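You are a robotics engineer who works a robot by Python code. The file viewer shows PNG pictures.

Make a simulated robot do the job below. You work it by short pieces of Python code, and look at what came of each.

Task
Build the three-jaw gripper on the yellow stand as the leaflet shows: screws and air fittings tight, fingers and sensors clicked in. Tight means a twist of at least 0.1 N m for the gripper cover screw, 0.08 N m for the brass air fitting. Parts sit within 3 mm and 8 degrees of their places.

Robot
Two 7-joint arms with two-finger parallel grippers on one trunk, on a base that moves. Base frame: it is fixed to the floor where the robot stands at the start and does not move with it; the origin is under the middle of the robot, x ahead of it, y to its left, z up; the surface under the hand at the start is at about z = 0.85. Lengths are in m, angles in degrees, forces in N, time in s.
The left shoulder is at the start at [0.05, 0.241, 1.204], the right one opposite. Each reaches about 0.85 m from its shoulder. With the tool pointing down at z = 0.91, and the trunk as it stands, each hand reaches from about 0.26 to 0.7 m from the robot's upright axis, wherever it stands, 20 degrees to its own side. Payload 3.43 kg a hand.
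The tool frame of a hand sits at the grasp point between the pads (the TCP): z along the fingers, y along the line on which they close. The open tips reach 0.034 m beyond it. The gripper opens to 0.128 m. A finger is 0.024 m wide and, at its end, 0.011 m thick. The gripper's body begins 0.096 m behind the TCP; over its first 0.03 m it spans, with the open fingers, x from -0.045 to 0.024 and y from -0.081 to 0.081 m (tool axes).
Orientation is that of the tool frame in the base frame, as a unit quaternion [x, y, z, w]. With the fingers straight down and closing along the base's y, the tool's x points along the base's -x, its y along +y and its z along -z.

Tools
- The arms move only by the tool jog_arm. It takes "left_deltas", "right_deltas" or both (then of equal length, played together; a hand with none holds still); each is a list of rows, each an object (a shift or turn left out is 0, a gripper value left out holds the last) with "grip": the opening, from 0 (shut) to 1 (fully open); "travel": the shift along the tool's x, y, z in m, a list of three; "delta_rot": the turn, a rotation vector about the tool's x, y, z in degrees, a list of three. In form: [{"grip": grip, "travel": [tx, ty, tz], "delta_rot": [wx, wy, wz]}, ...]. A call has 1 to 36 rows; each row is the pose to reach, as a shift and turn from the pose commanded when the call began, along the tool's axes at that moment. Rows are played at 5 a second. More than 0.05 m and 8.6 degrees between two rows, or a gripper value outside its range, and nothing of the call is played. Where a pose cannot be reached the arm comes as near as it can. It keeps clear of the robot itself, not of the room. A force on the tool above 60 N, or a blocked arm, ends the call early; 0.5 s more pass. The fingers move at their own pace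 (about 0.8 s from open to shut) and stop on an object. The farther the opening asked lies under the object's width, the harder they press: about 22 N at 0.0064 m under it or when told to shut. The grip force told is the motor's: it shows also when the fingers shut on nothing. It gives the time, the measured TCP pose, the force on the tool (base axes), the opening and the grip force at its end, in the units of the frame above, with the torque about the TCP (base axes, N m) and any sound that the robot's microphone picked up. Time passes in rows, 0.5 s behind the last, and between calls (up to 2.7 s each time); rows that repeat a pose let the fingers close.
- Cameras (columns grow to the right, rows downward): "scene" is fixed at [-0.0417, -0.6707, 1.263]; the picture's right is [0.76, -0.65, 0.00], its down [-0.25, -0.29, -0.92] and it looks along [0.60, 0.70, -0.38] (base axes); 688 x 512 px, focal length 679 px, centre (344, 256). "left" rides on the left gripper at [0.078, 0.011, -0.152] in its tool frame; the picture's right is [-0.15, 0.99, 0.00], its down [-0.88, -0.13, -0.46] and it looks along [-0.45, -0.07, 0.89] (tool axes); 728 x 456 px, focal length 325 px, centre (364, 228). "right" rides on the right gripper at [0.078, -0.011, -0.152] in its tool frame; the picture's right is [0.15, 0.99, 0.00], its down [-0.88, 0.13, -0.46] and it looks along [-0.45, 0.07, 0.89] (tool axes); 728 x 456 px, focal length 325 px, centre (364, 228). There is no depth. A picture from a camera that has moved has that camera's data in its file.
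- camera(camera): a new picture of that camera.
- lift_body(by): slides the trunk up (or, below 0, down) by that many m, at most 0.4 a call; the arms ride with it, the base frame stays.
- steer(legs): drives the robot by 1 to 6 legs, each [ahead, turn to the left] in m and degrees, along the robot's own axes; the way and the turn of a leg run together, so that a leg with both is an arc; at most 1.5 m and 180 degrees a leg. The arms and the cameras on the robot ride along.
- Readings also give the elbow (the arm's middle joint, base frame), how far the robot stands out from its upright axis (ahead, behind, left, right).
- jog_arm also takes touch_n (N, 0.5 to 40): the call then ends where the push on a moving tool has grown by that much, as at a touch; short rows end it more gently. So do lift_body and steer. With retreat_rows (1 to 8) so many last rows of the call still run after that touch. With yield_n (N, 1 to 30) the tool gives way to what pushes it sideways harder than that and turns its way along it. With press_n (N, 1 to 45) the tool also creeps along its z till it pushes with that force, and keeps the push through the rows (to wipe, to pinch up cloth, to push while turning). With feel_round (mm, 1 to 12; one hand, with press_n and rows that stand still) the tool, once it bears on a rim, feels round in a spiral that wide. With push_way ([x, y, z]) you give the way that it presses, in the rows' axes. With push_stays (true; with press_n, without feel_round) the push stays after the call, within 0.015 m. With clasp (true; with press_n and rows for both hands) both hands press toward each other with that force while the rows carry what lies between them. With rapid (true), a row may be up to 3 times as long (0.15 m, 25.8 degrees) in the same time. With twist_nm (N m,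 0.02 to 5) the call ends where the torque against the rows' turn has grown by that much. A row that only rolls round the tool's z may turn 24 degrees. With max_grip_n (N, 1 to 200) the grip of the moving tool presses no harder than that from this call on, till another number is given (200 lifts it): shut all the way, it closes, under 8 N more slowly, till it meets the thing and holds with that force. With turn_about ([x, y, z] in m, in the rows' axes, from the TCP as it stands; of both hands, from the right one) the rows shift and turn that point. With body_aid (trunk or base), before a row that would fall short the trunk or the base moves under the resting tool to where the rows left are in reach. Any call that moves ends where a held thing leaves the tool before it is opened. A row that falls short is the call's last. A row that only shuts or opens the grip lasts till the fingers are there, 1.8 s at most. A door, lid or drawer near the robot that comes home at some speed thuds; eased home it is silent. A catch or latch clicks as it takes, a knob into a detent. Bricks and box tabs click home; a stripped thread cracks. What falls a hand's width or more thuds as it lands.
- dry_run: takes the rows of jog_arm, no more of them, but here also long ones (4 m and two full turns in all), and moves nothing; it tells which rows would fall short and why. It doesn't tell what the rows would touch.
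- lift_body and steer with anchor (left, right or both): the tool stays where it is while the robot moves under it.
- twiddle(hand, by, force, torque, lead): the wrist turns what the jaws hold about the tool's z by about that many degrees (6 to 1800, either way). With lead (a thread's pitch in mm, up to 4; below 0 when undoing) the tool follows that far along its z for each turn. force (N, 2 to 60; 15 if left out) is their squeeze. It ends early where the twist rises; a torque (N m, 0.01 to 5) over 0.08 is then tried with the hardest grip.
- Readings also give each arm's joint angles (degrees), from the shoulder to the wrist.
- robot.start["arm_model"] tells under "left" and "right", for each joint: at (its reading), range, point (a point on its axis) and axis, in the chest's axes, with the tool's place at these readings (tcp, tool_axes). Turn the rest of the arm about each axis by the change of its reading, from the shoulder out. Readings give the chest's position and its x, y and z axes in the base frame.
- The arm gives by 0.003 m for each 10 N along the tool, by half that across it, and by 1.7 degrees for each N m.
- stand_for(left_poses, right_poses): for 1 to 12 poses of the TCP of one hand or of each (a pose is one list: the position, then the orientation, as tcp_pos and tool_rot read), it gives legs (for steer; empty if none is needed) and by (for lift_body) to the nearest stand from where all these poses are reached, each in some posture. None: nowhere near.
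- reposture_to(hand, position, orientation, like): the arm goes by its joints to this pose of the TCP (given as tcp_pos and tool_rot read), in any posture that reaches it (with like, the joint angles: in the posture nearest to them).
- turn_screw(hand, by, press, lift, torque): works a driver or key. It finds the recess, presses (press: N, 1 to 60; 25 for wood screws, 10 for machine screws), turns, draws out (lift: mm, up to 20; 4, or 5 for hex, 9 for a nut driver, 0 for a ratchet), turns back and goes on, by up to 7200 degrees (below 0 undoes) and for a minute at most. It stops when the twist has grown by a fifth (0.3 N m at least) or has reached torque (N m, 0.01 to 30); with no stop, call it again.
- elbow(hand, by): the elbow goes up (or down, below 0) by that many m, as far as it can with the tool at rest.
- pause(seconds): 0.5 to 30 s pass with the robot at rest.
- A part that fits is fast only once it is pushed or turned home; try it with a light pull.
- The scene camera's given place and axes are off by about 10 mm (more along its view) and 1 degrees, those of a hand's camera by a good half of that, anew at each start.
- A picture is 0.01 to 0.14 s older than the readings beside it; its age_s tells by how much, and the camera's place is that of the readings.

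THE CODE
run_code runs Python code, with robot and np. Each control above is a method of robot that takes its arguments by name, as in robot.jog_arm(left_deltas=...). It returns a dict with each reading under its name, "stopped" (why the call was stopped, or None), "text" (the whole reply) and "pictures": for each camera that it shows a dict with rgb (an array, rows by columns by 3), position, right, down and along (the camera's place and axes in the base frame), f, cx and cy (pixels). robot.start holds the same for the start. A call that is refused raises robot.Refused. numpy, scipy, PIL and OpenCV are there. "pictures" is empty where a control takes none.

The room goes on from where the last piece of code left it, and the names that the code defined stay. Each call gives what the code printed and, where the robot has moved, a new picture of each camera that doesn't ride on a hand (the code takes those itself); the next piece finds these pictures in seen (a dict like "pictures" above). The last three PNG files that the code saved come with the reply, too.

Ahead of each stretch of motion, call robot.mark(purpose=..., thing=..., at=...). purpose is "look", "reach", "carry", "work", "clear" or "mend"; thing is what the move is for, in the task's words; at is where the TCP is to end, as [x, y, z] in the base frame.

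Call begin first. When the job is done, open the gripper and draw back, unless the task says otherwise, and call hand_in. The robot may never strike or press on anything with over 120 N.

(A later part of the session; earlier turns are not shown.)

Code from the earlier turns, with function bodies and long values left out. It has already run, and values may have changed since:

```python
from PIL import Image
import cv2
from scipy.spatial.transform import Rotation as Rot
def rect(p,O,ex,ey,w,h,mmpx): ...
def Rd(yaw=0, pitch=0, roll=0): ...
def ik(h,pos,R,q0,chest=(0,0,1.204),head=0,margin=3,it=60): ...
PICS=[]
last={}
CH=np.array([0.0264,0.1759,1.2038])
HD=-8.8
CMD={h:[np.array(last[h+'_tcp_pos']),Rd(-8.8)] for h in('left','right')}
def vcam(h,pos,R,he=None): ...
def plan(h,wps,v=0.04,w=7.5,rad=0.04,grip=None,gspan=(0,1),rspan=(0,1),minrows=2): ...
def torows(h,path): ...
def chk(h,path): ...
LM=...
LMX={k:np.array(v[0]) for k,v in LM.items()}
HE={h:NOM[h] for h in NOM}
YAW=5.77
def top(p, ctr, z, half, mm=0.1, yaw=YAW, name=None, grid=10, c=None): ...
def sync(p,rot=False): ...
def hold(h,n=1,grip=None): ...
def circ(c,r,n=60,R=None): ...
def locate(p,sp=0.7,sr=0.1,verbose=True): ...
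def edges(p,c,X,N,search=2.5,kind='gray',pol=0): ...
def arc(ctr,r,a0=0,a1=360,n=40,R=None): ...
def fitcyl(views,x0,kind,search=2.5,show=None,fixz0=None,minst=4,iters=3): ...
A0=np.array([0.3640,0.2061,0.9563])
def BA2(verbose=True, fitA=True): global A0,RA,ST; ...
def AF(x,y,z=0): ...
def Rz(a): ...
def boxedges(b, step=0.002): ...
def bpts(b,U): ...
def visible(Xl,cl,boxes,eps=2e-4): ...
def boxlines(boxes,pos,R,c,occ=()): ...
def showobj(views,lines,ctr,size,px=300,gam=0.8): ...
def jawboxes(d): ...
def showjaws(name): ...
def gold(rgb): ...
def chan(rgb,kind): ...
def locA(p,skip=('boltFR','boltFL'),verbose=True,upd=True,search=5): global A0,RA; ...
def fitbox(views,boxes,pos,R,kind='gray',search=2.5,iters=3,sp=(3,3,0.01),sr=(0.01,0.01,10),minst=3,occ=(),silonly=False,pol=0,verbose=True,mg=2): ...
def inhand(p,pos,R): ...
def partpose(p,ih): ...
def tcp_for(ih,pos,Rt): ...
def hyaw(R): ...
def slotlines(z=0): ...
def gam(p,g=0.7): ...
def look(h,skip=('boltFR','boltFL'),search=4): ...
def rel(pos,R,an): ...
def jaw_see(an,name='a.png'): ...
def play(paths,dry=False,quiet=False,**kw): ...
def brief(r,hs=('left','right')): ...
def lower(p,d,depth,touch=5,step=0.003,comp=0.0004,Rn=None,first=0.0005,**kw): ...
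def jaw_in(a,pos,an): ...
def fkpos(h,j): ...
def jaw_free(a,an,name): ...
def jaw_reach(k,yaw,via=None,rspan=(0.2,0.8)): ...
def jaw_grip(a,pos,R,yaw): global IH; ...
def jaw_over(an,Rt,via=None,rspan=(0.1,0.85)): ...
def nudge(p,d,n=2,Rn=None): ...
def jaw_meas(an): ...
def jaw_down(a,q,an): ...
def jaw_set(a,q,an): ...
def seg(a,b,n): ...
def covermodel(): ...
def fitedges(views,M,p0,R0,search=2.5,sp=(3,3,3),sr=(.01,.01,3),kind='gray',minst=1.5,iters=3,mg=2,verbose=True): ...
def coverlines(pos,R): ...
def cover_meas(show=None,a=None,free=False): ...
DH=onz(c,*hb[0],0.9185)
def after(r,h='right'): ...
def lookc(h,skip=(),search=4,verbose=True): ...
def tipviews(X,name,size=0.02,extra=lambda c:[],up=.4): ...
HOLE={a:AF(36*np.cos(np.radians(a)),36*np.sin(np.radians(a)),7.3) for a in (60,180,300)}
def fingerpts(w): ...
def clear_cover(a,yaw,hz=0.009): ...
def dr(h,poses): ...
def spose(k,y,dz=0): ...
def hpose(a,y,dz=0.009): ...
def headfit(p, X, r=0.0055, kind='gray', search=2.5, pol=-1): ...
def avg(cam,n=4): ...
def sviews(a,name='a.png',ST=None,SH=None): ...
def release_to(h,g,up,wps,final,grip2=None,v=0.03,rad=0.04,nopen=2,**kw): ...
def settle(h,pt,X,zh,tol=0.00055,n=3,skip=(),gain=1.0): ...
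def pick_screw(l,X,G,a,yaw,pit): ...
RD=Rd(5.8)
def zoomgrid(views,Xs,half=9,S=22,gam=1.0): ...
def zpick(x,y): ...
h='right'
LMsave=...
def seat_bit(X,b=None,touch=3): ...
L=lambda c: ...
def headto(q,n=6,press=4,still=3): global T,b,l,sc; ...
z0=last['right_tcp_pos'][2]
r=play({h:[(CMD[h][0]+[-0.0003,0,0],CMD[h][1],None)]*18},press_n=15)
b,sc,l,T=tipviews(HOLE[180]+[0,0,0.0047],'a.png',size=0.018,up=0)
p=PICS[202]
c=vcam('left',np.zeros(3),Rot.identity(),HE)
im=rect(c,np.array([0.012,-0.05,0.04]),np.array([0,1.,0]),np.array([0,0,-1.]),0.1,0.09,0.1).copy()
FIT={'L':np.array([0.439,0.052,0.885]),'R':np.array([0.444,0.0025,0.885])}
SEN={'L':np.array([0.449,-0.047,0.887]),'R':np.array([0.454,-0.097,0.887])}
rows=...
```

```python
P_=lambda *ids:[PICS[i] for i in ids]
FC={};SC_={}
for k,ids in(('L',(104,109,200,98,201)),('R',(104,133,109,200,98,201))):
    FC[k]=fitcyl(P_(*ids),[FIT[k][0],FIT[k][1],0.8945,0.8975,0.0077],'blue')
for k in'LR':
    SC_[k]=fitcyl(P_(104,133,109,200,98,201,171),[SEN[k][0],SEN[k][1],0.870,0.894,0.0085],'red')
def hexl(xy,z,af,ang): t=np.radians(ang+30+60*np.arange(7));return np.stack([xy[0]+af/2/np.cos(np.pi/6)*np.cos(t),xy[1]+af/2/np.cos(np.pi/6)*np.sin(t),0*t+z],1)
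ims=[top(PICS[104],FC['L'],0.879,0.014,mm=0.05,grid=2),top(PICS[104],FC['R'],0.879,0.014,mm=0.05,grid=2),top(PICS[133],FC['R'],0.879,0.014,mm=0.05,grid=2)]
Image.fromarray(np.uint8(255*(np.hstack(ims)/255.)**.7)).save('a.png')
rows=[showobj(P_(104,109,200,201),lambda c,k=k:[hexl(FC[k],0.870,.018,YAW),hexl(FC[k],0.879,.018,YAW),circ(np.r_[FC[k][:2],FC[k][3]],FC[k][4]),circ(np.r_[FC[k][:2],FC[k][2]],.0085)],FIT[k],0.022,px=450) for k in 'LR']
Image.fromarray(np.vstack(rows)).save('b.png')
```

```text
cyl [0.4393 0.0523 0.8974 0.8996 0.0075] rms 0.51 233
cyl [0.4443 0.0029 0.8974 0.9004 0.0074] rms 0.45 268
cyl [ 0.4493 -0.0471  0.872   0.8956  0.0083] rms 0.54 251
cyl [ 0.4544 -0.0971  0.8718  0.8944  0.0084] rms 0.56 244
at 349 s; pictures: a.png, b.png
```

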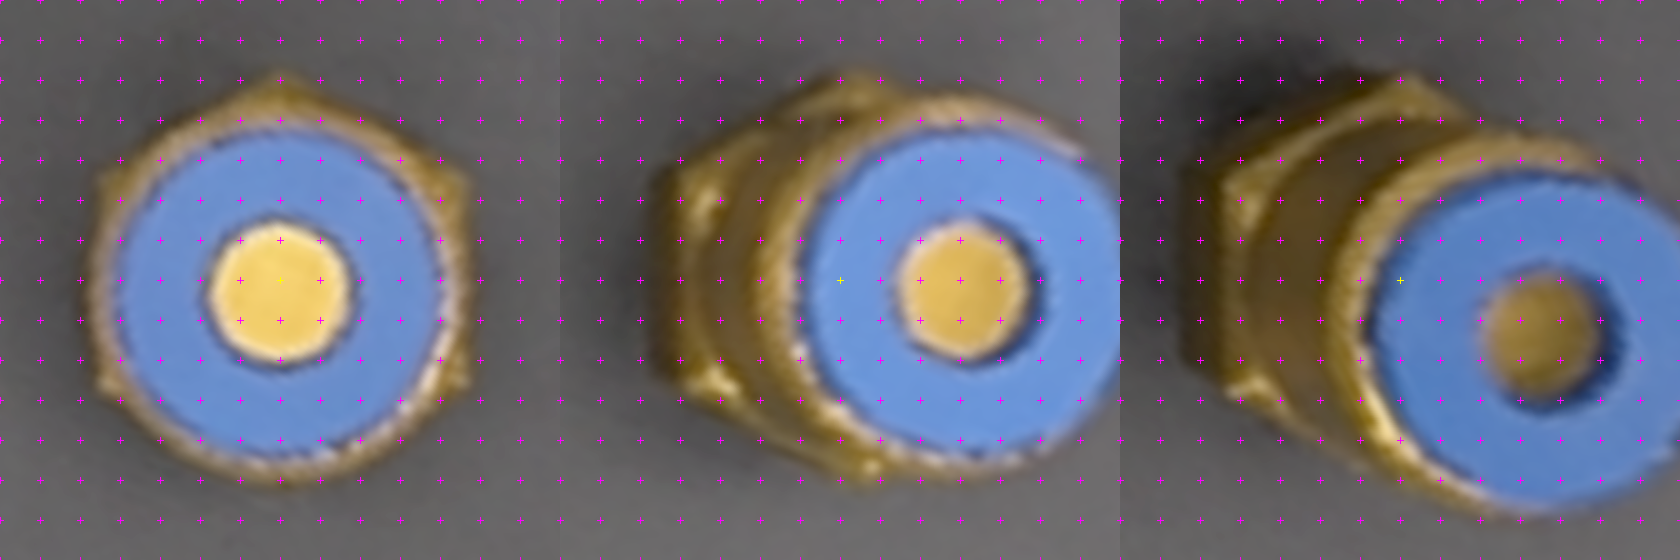

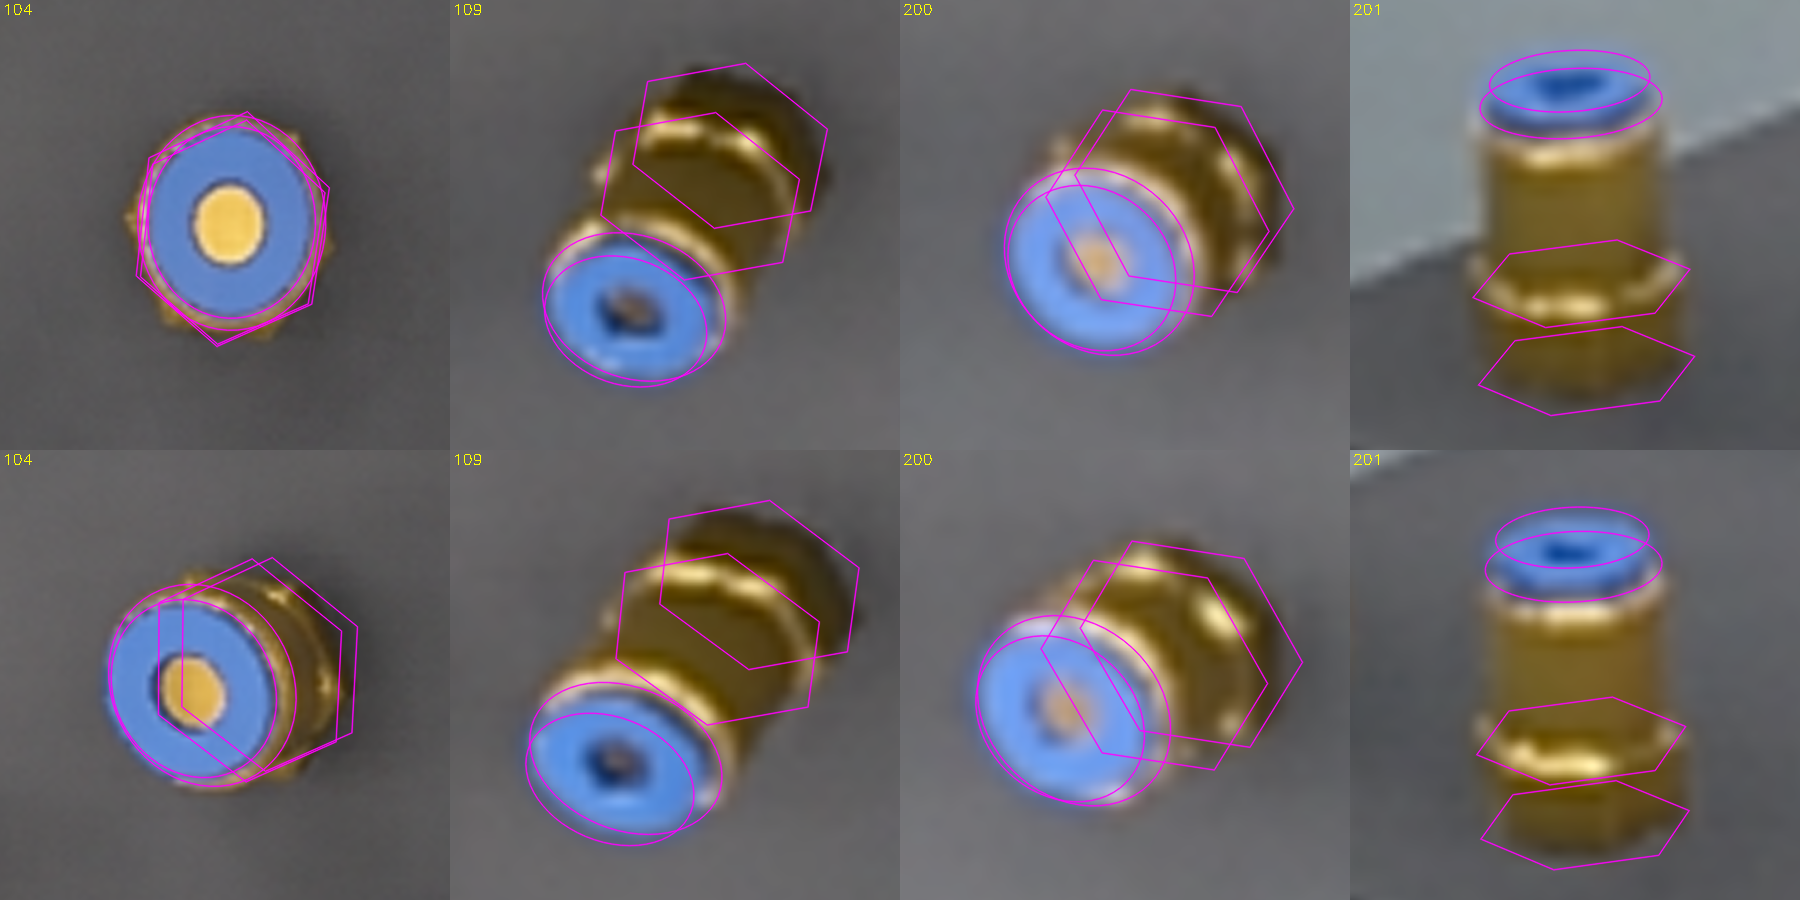

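```python
A0old,RAold=A0.copy(),RA
A0=A0+[-0.00035,-0.00015,0];RA=Rz(-0.67)*RA
AIR={'L':AF(-78,22,-22),'R':AF(-78,-22,-22)};SH_={'L':AF(66,17,-22),'R':AF(66,-17,-22)}
for k,X in(('AairL',AIR['L']),('AairR',AIR['R']),('AsL',SH_['L']),('AsR',SH_['R'])):print(k,X,np.round((X-LMX[k])*1000,2))
def drs(h,poses):
    rows=torows(h,[(p,R,None) for p,R in poses]);r=robot.dry_run(**{h+'_deltas':rows});print(r['text'][:420]);return r
for k in 'LR':
    t=AIR[k]+[0,0,0.046]
    print('right',k);drs('right',[(t,Rd(y)) for y in(0,30,60,90,0,-30,-60,-90,-120,-150,-180)])
    print('left',k,[ (y,np.round(ik('left',t,Rd(y),np.array(last['left_joint angles']),chest=CH,head=HD)[0]).tolist()) for y in (0,-90)])
```

```text
AairL [0.2831 0.2208 0.9374] [-0.06  0.73 -0.11]
AairR [0.2871 0.1769 0.9374] [-0.58  0.75 -0.13]
AsL [0.427  0.2288 0.9374] [-0.08 -0.9   0.  ]
AsR [0.4301 0.1949 0.9374] [-0.47 -0.94  0.  ]
right L
right hand would fall short: row 6, 7, 8, 9, 10, 11 (row 6: the arm would meet the robot's body; short by 0.001 m and 29.0 degrees; another posture of the arm reaches the last pose; with body_aid the robot looks for a place from which the rows are in reach)
left L [(0, [85.0, 28.0, -82.0, 139.0, 91.0, -97.0, 119.0]), (-90, [84.0, 28.0, -81.0, 139.0, 91.0, -98.0, 29.0])]
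right R
right hand would fall short: row 9, 10, 11 (row 9: the arm would meet the robot's body; short by 0.0 m and 18.0 degrees; another posture of the arm reaches the last pose; with body_aid the robot looks for a place from which the rows are in reach)
left R [(0, [86.0, 19.0, -83.0, 131.0, 90.0, -97.0, 120.0]), (-90, [86.0, 19.0, -83.0, 131.0, 90.0, -97.0, 30.0])]
at 351 s; pictures: scene
```

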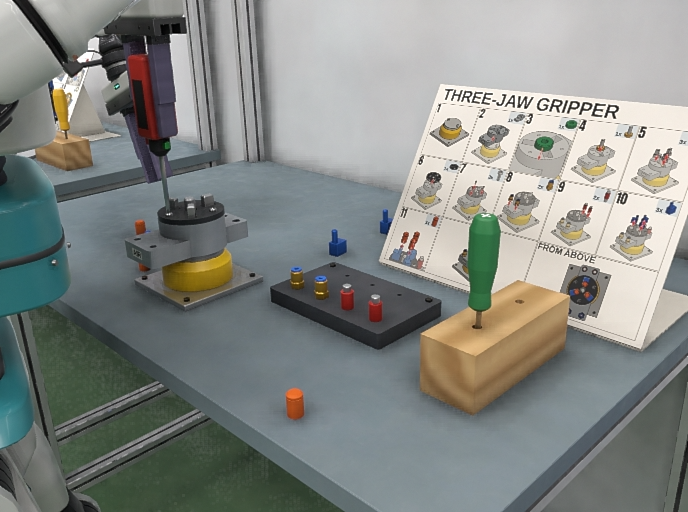

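```python
for k,X in(('AairL',AIR['L']),('AairR',AIR['R']),('AsL',SH_['L']),('AsR',SH_['R'])):LMX[k]=X.copy()
LM.update(LMsave)
TIP=np.array([-0.0006,0.0002,0.1525])
CMD['right'][0]=b['fit'][0]-[0,0,0.0045]
p0=CMD['right'][0].copy();tB=DH+[0,0,0.012]-RD.apply(TIP)
robot.mark(purpose='carry',thing='driver, back to its block',at=list(tB-[0,0,0.076]))
pr=release_to('right',None,(0.003,0.008,0.016),[p0+[0,0,0.06],np.array([0.52,-0.15,1.16]),tB+[0,0,0.035]],(tB,RD),nopen=0,v=0.035,rad=0.05)
RF=Rd(-54.2);tF=np.r_[FC['L'][:2],0.917]
pl=hold('left',10)+plan('left',[np.array([0.47,0.27,1.04]),tF+[0,0,0.09],(tF+[0,0,0.024],RF)],v=0.035,rad=0.06,grip=0.031/0.128)
print(len(pl),len(pr));chk('left',pl);chk('right',pr)
r=play({'left':pl,'right':pr},dry=True)
if 'short' not in r['text']:
    r=play({'left':pl,'right':pr});print(r['text'][-120:])
    b=lookc('right');l=lookc('left');sc=avg('scene',3)
    T=b['fit'][0]+b['fit'][1].apply(TIP);print(T-DH)
    Image.fromarray(np.vstack([showobj([b,sc],f,DH+[0,0,.006],0.02,px=500) for f in(lambda c:[T,circ(DH,.0045)],lambda c:[])])).save('a.png')
    Image.fromarray(l['rgb']).resize((1456,912),Image.BICUBIC).save('b.png')
    Image.fromarray(showobj([sc],lambda c:[],AF(0,0,10),0.055,px=900)).save('c.png')
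```

```text
26 24
ik worst mm 0.1 min [ 78.   2. -89.  83.  85. -94.  35.] max [ 90.  87. -73. 131. 103. -76.  60.] end [ 85.   2. -89.  83.  85. -90.  35.]
ik worst mm 0.1 min [ 105.    1.  -95.   58.   98. -106.    5.] max [122.  40. -83.  99. 123. -88.  84.] end [ 105.   40.  -95.   60.   98. -100.    6.]
26 rows: every row is in reach
t=356.8 stop=None
 left: p=[0.4391, 0.0526, 0.9423] F=[-0.5, 0.2, -0.1] T=[-0.01, 0.05, 0.0] w=0.0309 g=0.0 j=[84.9, 2.7, -88.5, 83.7, 84.5, -90.6, 35.5]
 right: p=[0.5462, -0.2488, 1.0829] F=[0.1, 0.1, -3.2] T=[-0.01, -0.01, -0.02] w=0.0418 g=22.4 j=[104.7, 39.2, -94.8, 59.6, 97.2, -99.7, 5.9]
1741, 1.2053]
chest axes: [[0.9883, -0.1526, -0.0003], [0.1526, 0.9883, 0.0001], [0.0003, -0.0001, 1.0]]
stops so far: 1
   right 318 [ 0.5471 -0.2494  1.0829] vs cmd [ 1.8 -2.3 -0.1] {'trR': 0.0}
   left 319 [0.4404 0.0523 0.9424] vs cmd [ 1.1 -0.   1.4] {'boltFR': 0.0, 'or3': 0.2}
[ 0.0014 -0.0033  0.0119]
at 357 s; pictures: scene, a.png, b.png, c.png
```

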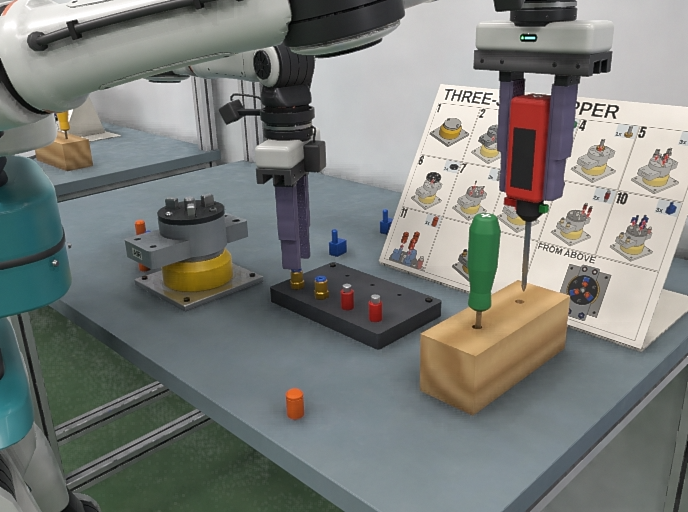

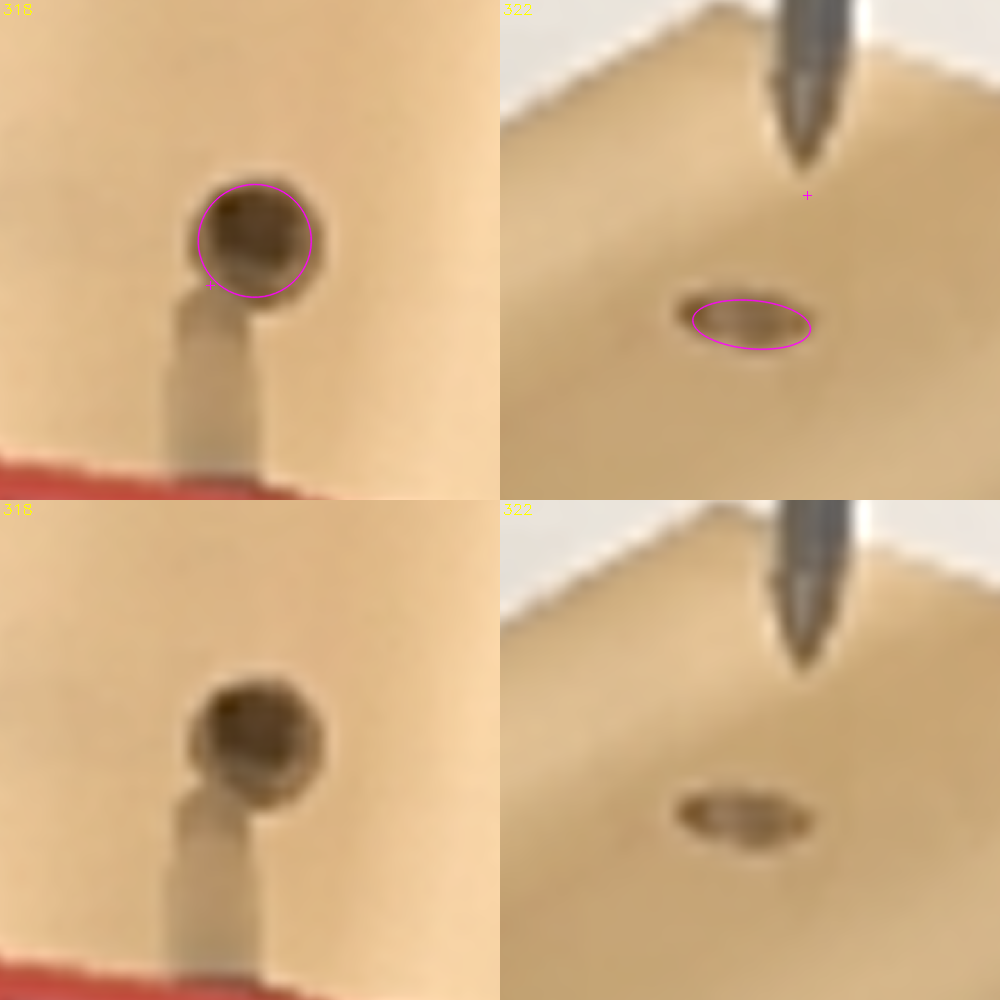

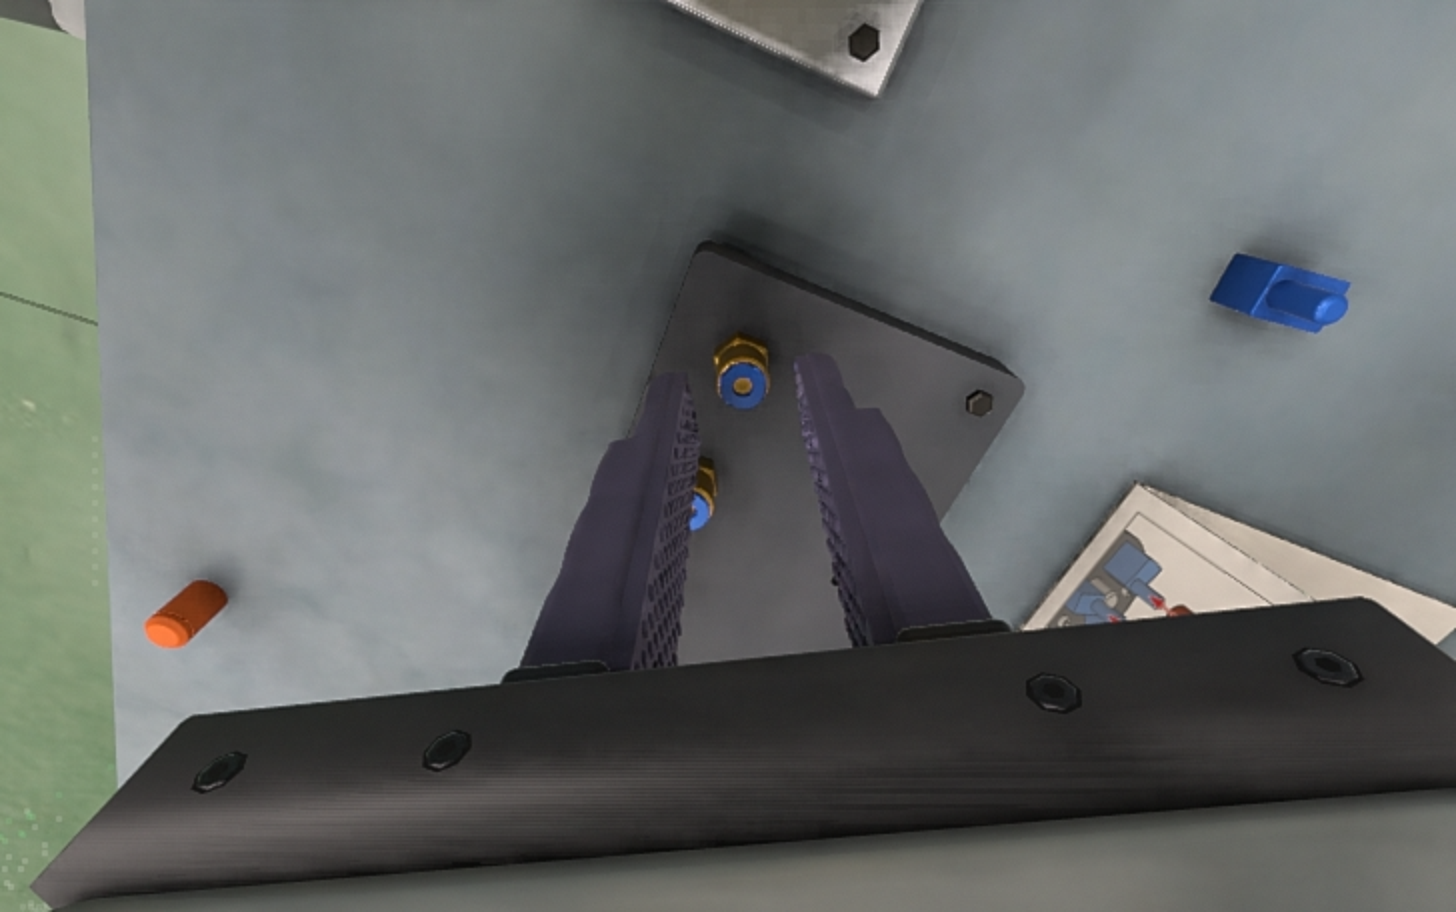

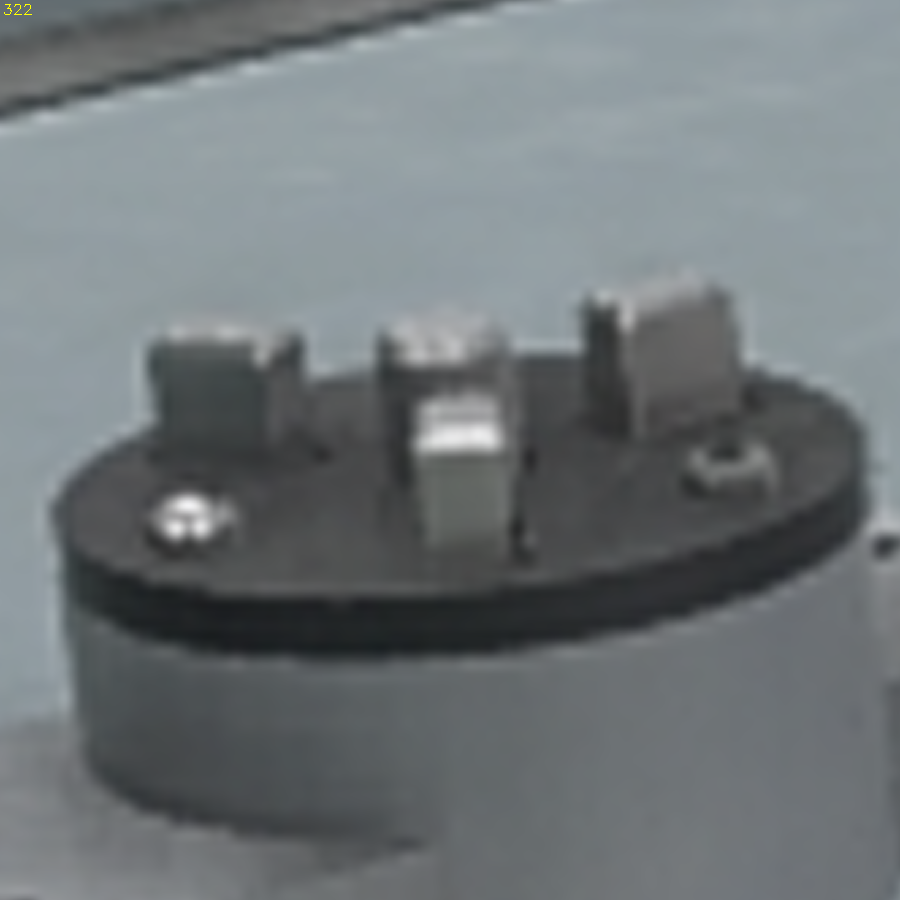

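```python
print([k for k in last if not k.startswith(('left','right'))])
def collar(p,X,r=0.0075): return headfit(p,np.array(X),r=r,kind='blue',search=3)
X=collar(l,np.r_[FC['L'][:2],0.8990]);print(X)
sync(l);sync(b)
tl=np.r_[X[0][:2],0.9178];p0=CMD['right'][0].copy();p1=p0+[-0.0011,0.0030,0]
pr=[(p0+(p1-p0)*.6-[0,0,0.002],RD,None)]+[(p1-[0,0,z],RD,None) for z in np.r_[0.005,0.009,0.013,0.017,np.arange(0.022,0.0721,0.005),0.075,0.077,0.079,0.081]]
pl=plan('left',[tl],v=0.005,minrows=4)
r=play({'left':pl,'right':pr},touch_n=4)
b=lookc('right');l=lookc('left');sc=avg('scene',3)
T=b['fit'][0]+b['fit'][1].apply(TIP);print(T-DH,T)
X=collar(l,np.r_[FC['L'][:2],0.8990]);print(X,'in hand',l['fit'][1].inv().apply(X[0]-l['fit'][0]))
Image.fromarray(np.hstack([showobj([sc],lambda c:[],DH+[0,0,.03],0.06,px=600),showobj([l],lambda c:[circ(X[0],X[1])],X[0],0.03,px=600),showobj([sc],lambda c:[],X[0],0.03,px=600)])).save('a.png')
```

```text
['stopped', 'time_s', 'trunk travel left (down, up)', 'robot x, y, heading', 'stands out', 'chest position', 'chest axes', 'arm_model', 'stops so far', 'stopped in leg 2', 'stopped in row 8 (left hand)', 'stopped in row 10 (right hand)', 'stopped in row 5 (left hand)', 'stopped in row 4 (left hand)', 'the left tool went since the first touch', 'turned', 'stopped in row 6 (right hand)']
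(array([0.4396, 0.0527, 0.899 ]), np.float64(0.007549430712940106), np.int64(40), 0.4479653762565212)
t=361.5 stop=stopped in row 20 (right hand): the force on the tool changed by as much as was asked; the commanded pose now lies on the row's line, as far along as the tool got
 left: p=[0.4407, 0.0528, 0.9185] F=[0.6, 0.2, 0.2] T=[0.04, 0.01, 0.02] w=0.0309 g=0.0 j=[82.8, 2.8, -90.8, 83.2, 82.7, -88.0, 35.3]
 right: p=[0.5442, -0.2445, 1.0048] F=[0.4, -0.5, -1.5] T=[0.01, -0.08, 0.0] w=0.0418 g=21.1 j=[96.3, 42.1, -94.7, 65.4, 94.1, -91.4, 8.6]
   right 323 [ 0.5445 -0.246   1.0049] vs cmd [-1.6  0.4  0.1] {'trR': 0.1}
   left 324 [0.4409 0.0532 0.9185] vs cmd [1.3 0.5 0. ] {'or3': 0.0}
[-0.0006  0.0002 -0.0661] [ 0.5453 -0.2466  0.8524]
(array([0.4396, 0.0528, 0.899 ]), np.float64(0.007741350489215179), np.int64(39), 0.45462683427356754) in hand [ 0.0005 -0.0013  0.0195]
at 361 s; pictures: scene, a.png
```

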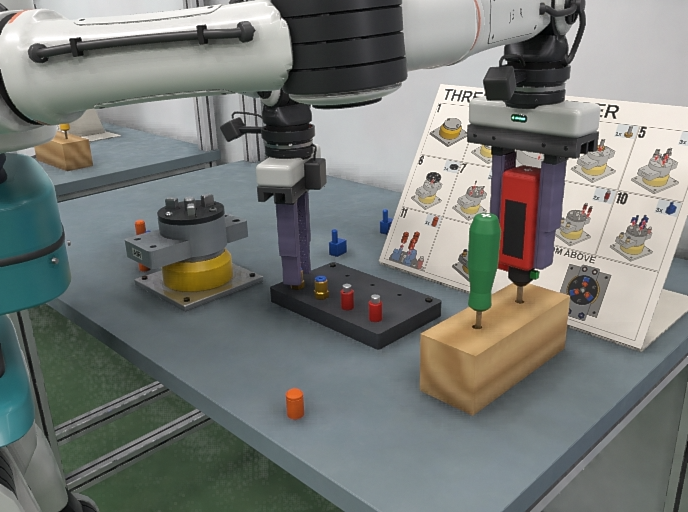

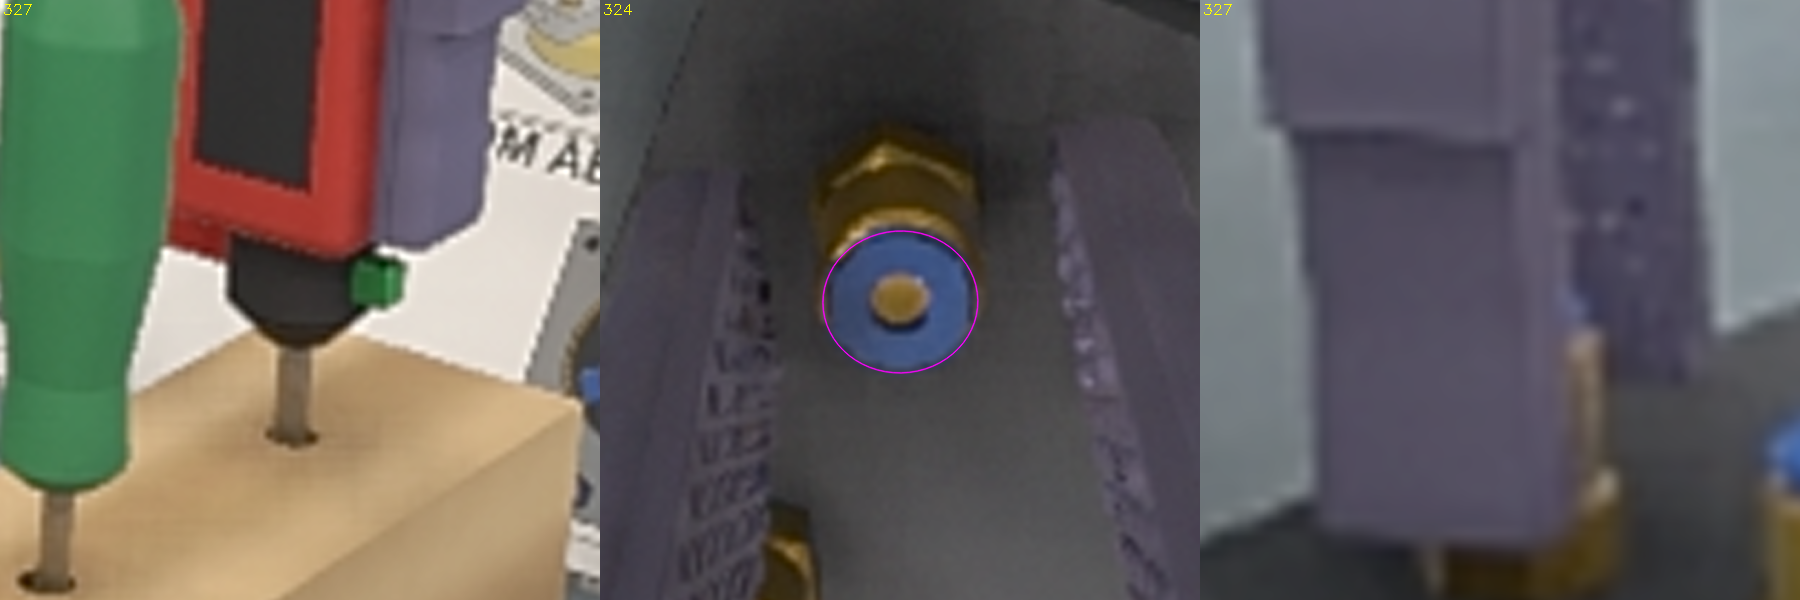

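```python
sync(l);sync(b)
robot.mark(purpose='reach',thing='brass air fitting',at=list(np.r_[X[0][:2],0.9175]))
tl=np.r_[X[0][:2],0.9175]
pl=[(tl,RF,None),(tl,RF,0.0),(tl,RF,0.0)]
pr=hold('right',3,0.064/0.128)
r=play({'left':pl,'right':pr})
l0=lookc('left');Xf=collar(l0,np.r_[FC['L'][:2],0.8990]);IHf=l0['fit'][1].inv().apply(Xf[0]-l0['fit'][0]);print(Xf,'in hand',IHf)
t=AIR['L']+[0,0,0.046]
drs('left',[(t+[0.1,-0.1,0.08],Rd(-54)),(t+[0,0,.06],Rd(-54))]+[(t,Rd(y)) for y in(-30,0,30,0,-60,-90,-120,-150,-180,-210,-240)]);
```

```text
t=362.5 stop=None
 left: p=[0.4379, 0.0525, 0.9176] F=[0.0, 0.3, 0.6] T=[0.0, -0.02, 0.0] w=0.0158 g=21.6 j=[82.7, 2.7, -90.9, 83.4, 82.6, -87.9, 35.5]
 right: p=[0.542, -0.2461, 1.0053] F=[-0.8, -0.3, 0.2] T=[0.04, 0.0, 0.01] w=0.0636 g=0.0 j=[96.2, 42.3, -94.7, 65.9, 94.1, -91.5, 8.8]
   left 328 [0.4391 0.0526 0.9173] vs cmd [-0.5 -0.2 -0.2] {'or3': 0.2}
(array([0.4392, 0.0525, 0.899 ]), np.float64(0.007712036744385544), np.int64(40), 0.6003031857454226) in hand [-0.0001 -0.0001  0.0183]
left hand would fall short: row 4, 5, 6, 7, 13 (row 4: the arm would meet the robot's body; short by 0.0 m and 22.0 degrees; another posture of the arm reaches the last pose; with body_aid the robot looks for a place from which the rows are in reach)
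at 363 s; pictures: scene
```

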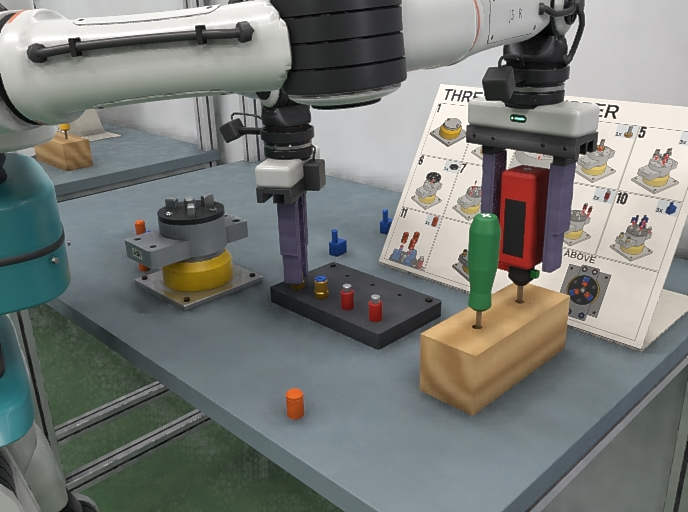

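```python
sync(l0);p0=CMD['left'][0].copy()
HEXB=np.array([0,0,0.0455]);RAI=Rd(-115);t1=AIR['L']+[0,0,0.018]-RAI.apply(HEXB)
robot.mark(purpose='carry',thing='brass air fitting',at=list(t1-[0,0,0.014]))
pl=release_to('left',None,(0.002,0.007,0.014),[p0+[0,0,0.09],np.array([0.31,0.12,1.03]),t1+[0,0,0.025]],(t1,RAI),nopen=0,rad=0.05)
q0=CMD['right'][0].copy();tFR=np.r_[FC['R'][:2],0.917];RFR=Rd(25)
pr=release_to('right',None,(0.006,0.02,0.04),[q0+[0,0,0.125],np.array([0.47,-0.06,1.10]),tFR+[0,0,0.07]],(tFR+[0,0,0.024],RFR),nopen=0,rad=0.04,v=0.028,grip2=0.031/0.128,rspan=(0.3,1))
print(len(pl),len(pr),[ (i,np.round(q[0],3).tolist()) for i,q in enumerate(pr) if q[2] is not None][:1]);chk('left',pl);chk('right',pr)
r=play({'left':pl,'right':pr},dry=True)
if 'short' not in r['text']:
    r=play({'left':pl,'right':pr})
    b=lookc('right');l=lookc('left');sc=avg('scene',3)
    Hb=l['fit'][0]+l['fit'][1].apply(HEXB+[-0.0001,-0.0001,0]);print(Hb-AIR['L'])
    Image.fromarray(np.vstack([showobj([l,sc,b],f,AIR['L']+[0,0,.012],0.025,px=600) for f in(lambda c:[circ(Hb,.009),circ(Hb-[0,0,.008],.0042),circ(AIR['L'],.0048)],lambda c:[])])).save('a.png')
    Image.fromarray(l['rgb']).resize((1456,912),Image.BICUBIC).save('b.png')
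    Image.fromarray(b['rgb']).resize((1456,912),Image.BICUBIC).save('c.png')
```

```text
17 23 [(9, [0.519, -0.181, 1.119])]
ik worst mm 0.1 min [ 83.   2. -90.  83.  83. -99.   5.] max [ 92.  28. -77. 138.  99. -88.  35.] end [ 87.  28. -79. 138.  95. -98.   5.]
ik worst mm 0.0 min [  92.   31.  -97.   59.   90. -105.    6.] max [108.  42. -89. 103. 103. -84.  40.] end [ 92.  31. -97. 103.  90. -84.  38.]
23 rows: every row is in reach
t=367.4 stop=None
 left: p=[0.2827, 0.2219, 1.0028] F=[0.1, -0.4, -0.5] T=[0.02, 0.04, 0.02] w=0.0158 g=21.5 j=[86.2, 28.3, -79.8, 138.8, 94.1, -98.1, 4.4]
 right: p=[0.4435, 0.0038, 0.941] F=[0.8, 0.3, -1.4] T=[-0.01, -0.03, -0.01] w=0.0311 g=0.1 j=[90.6, 30.3, -96.8, 102.1, 89.3, -84.0, 38.1]
   right 329 [0.4437 0.0034 0.9398] vs cmd [-0.6  0.6 -1.2] {'boltNR': 0.1, 'boltFR': 0.1, 'trR': 0.1}
   left 330 [0.2826 0.2219 1.002 ] vs cmd [-0.5  1.1  1.1] {'boltNL': 0.2, 'AsL': 0.1}
[-0.0006  0.0012  0.0191]
at 367 s; pictures: scene, a.png, b.png, c.png
```

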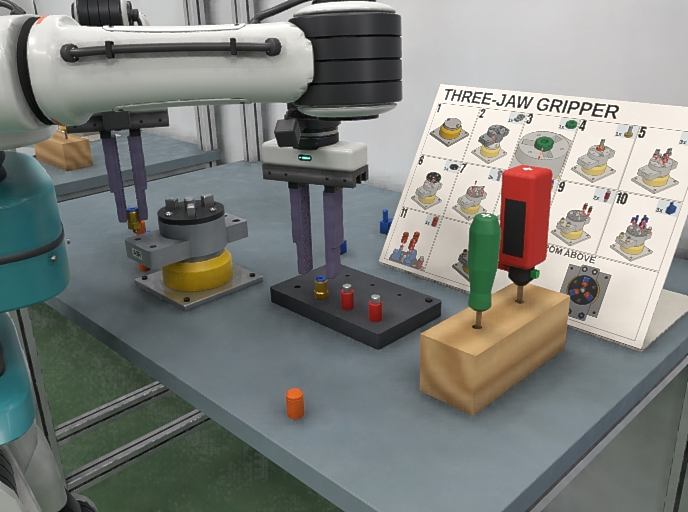

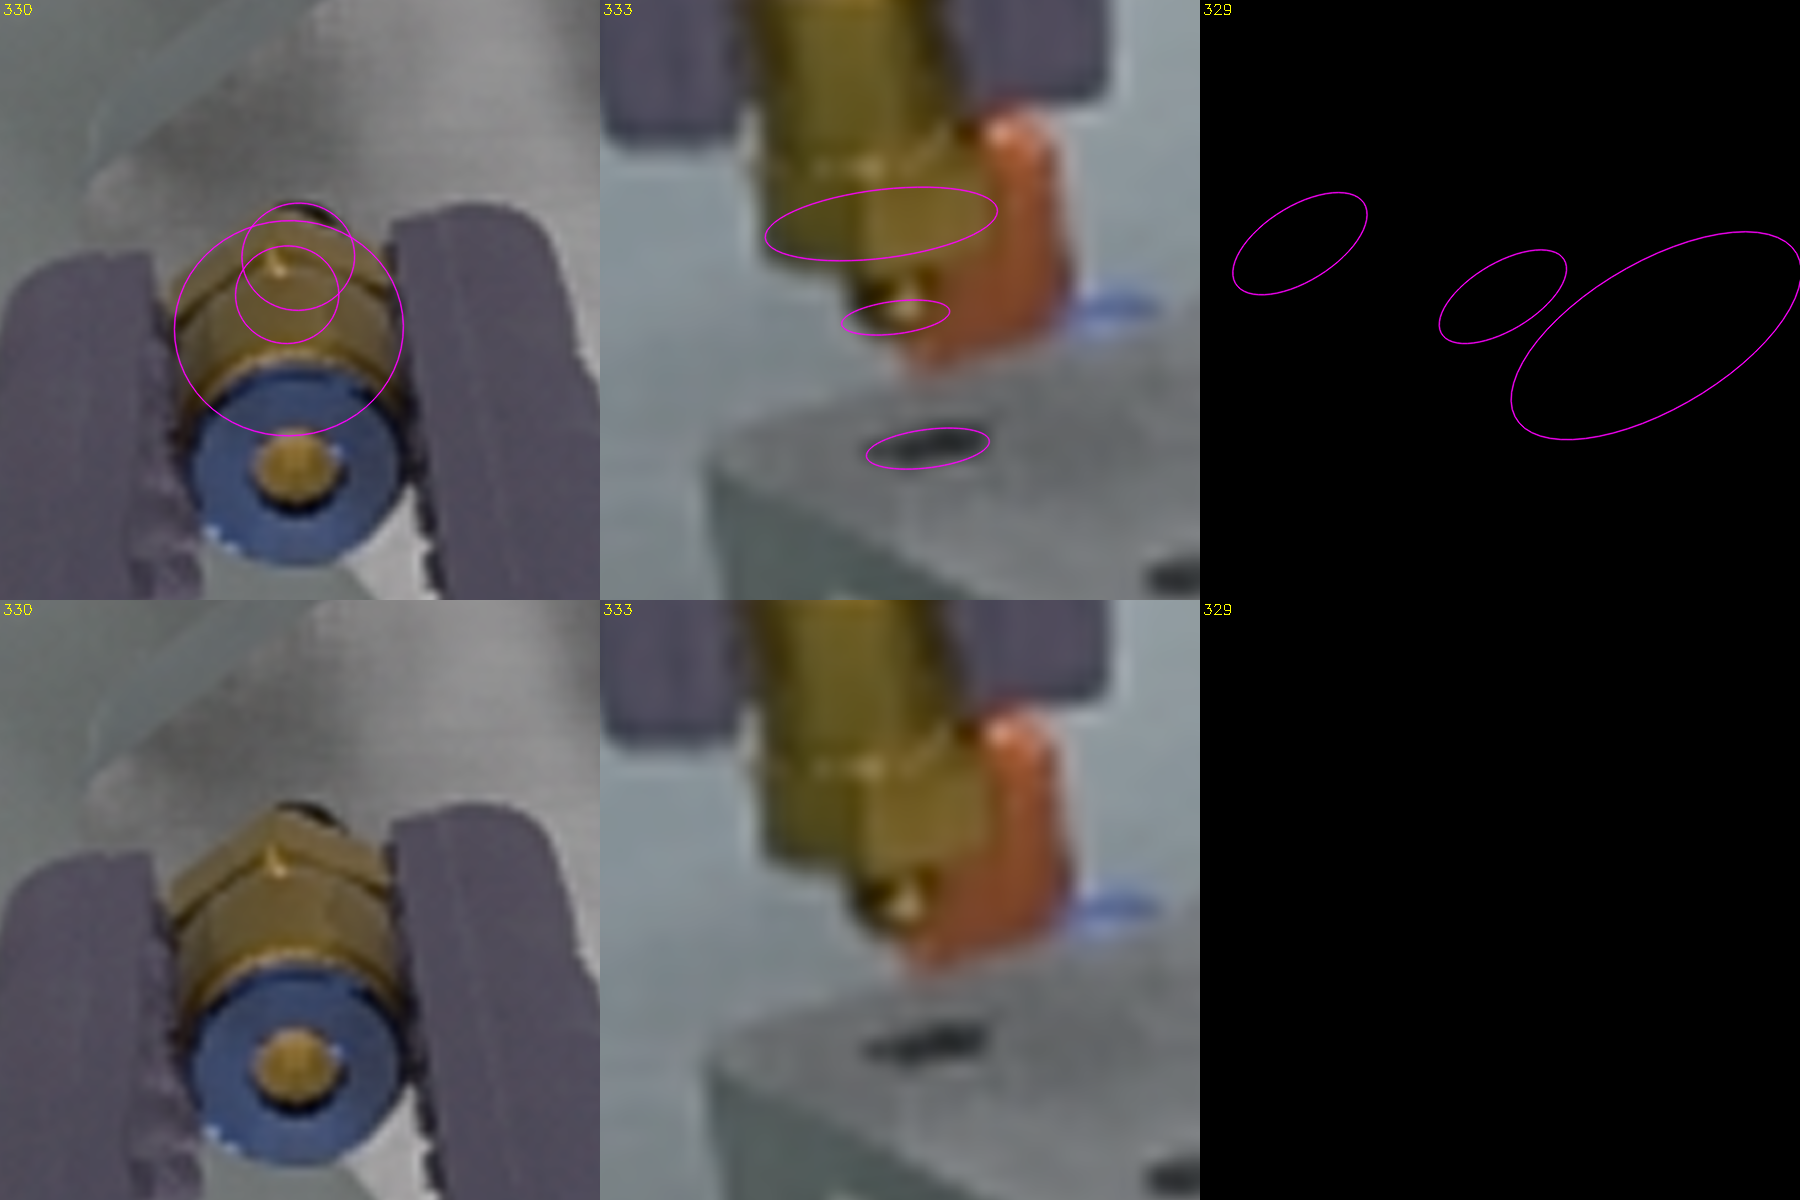

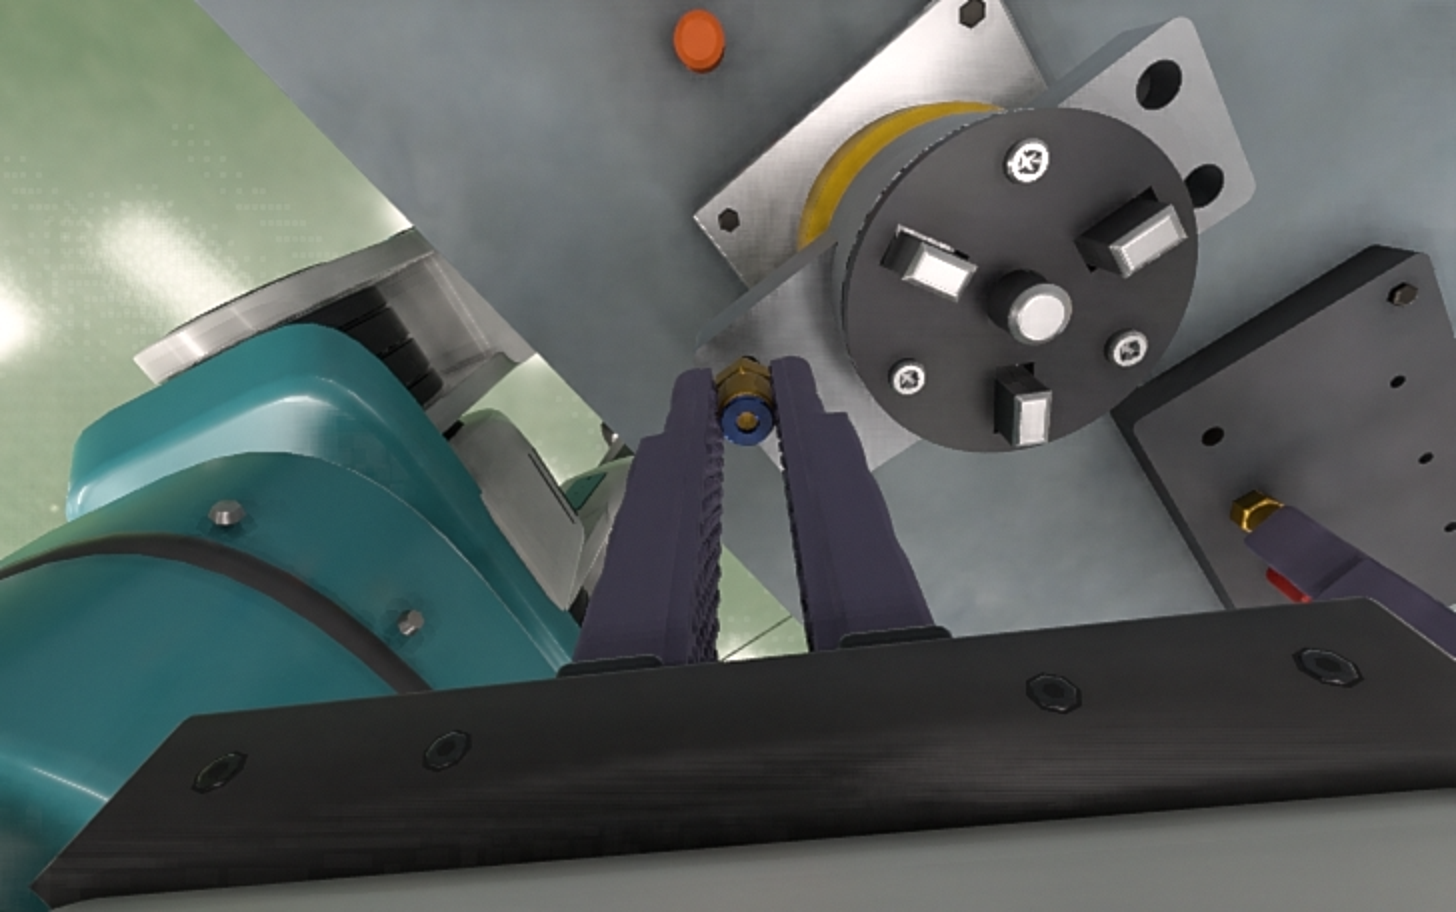

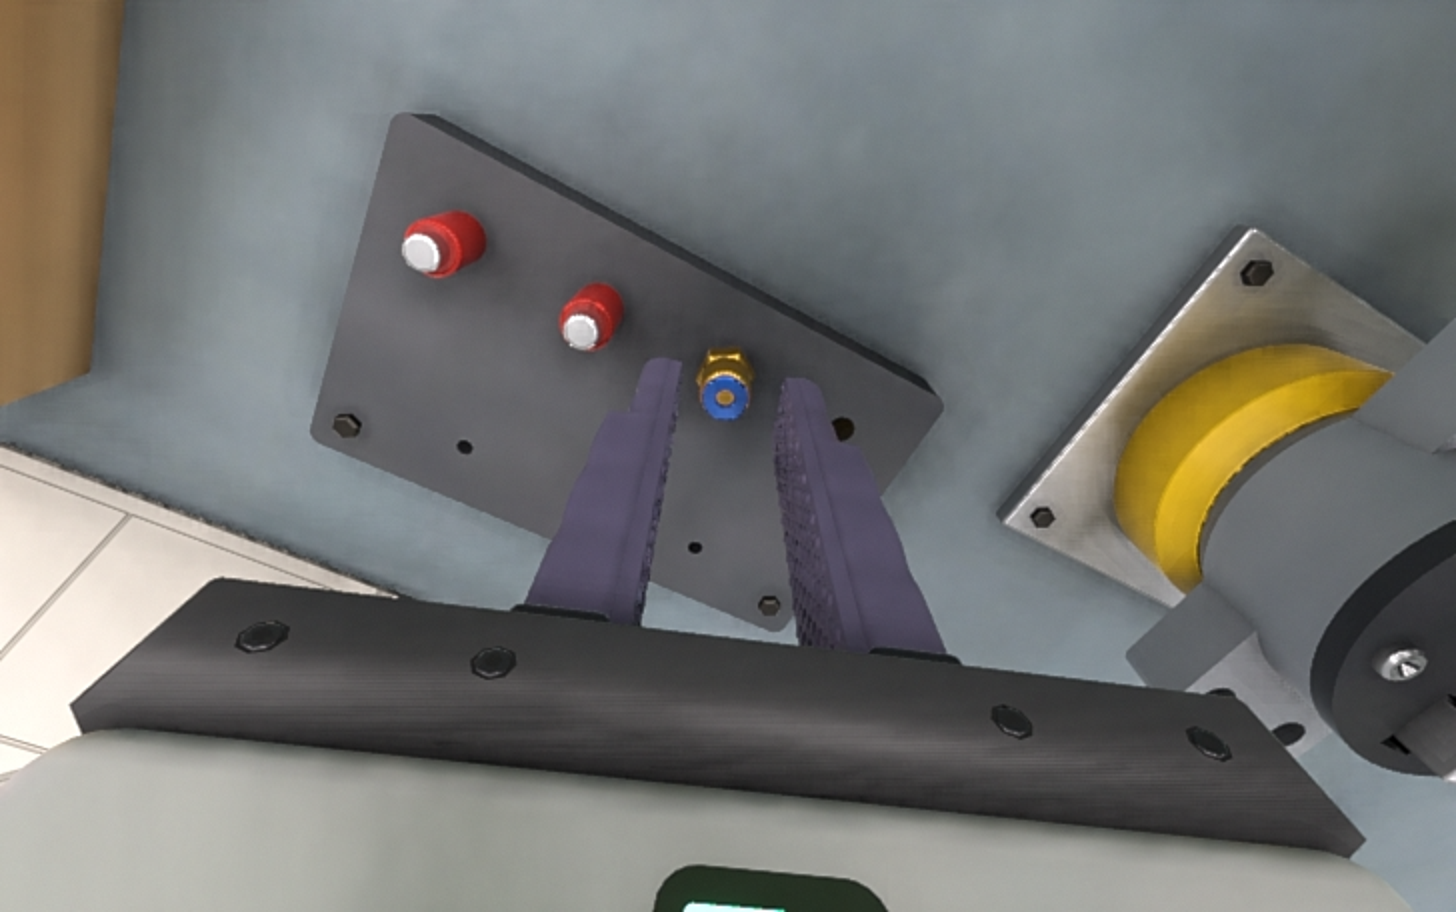

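```python
STUB=np.array([-0.0001,-0.0001,0.0535]);h='left'
def approach(h,pt,X,zh,p=None,gain=0.8,skip=(),tol=0.0006):
    p=p or lookc(h,skip);T=p['fit'][0]+p['fit'][1].apply(pt);sync(p);d=X+[0,0,zh+0.001]-T;d[:2]*=gain
    play({h:plan(h,[CMD[h][0]+d],v=0.004,minrows=3)},quiet=True)
    return settle(h,pt,X,zh,tol=tol,n=2,gain=0.9,skip=skip)
l,d=approach(h,STUB,AIR['L'],0.002,l,skip=('AairL',))
if np.linalg.norm(d[:2])<0.0009:
    r=lower(l,d*0.5,-d[2]+0.008,touch=4,step=0.0015,comp=0.0,first=0.001)
def fview(h,k,name='a.png'):
    p=lookc(h,('Aair'+k,));sc=avg('scene',3);Hb=p['fit'][0]+p['fit'][1].apply(HEXB+[-0.0001,-0.0001,0]);print('hex bottom - hole',np.round((Hb-AIR[k])*1000,2))
    Image.fromarray(np.vstack([showobj([p,sc],f,AIR[k]+[0,0,.012],0.025,px=600) for f in(lambda c:[circ(Hb,.009),circ(AIR[k],.0048)],lambda c:[])])).save(name);return p,sc
l,sc=fview('left','L')
```

```text
left 334 [0.2832 0.2195 0.9933] vs cmd [ 0.2 -1.5 -0.7] {'boltNL': 0.1, 'AsL': 0.1}
  err mm [ 0.05 -1.21  2.32]
  nudge mm [-0.05  1.09 -0.32]
   left 335 [0.283  0.2209 0.9923] vs cmd [-0.2  0.4 -0.6] {'boltNL': 0.2, 'AsL': 0.1}
  err mm [-0.14  0.21  1.35]
  shift mm [ 0.07 -0.11  0.  ]
t=370.4 stop=stopped in row 6 (left hand): the force on the tool changed by as much as was asked; the commanded pose now lies on the row's line, as far along as the tool got
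 left: p=[0.2831, 0.222, 0.9878] F=[-0.6, 0.0, -0.5] T=[0.05, 0.01, 0.0] w=0.0158 g=22.4 j=[84.5, 28.4, -82.0, 138.9, 90.9, -97.3, 4.1]
   left 336 [0.2839 0.222  0.9914] vs cmd [0.8 1.2 3.6] {'boltNL': 0.1, 'boltFR': 0.4, 'AsR': 0.3}
hex bottom - hole [0.65 1.27 8.49]
at 370 s; pictures: scene, a.png
```

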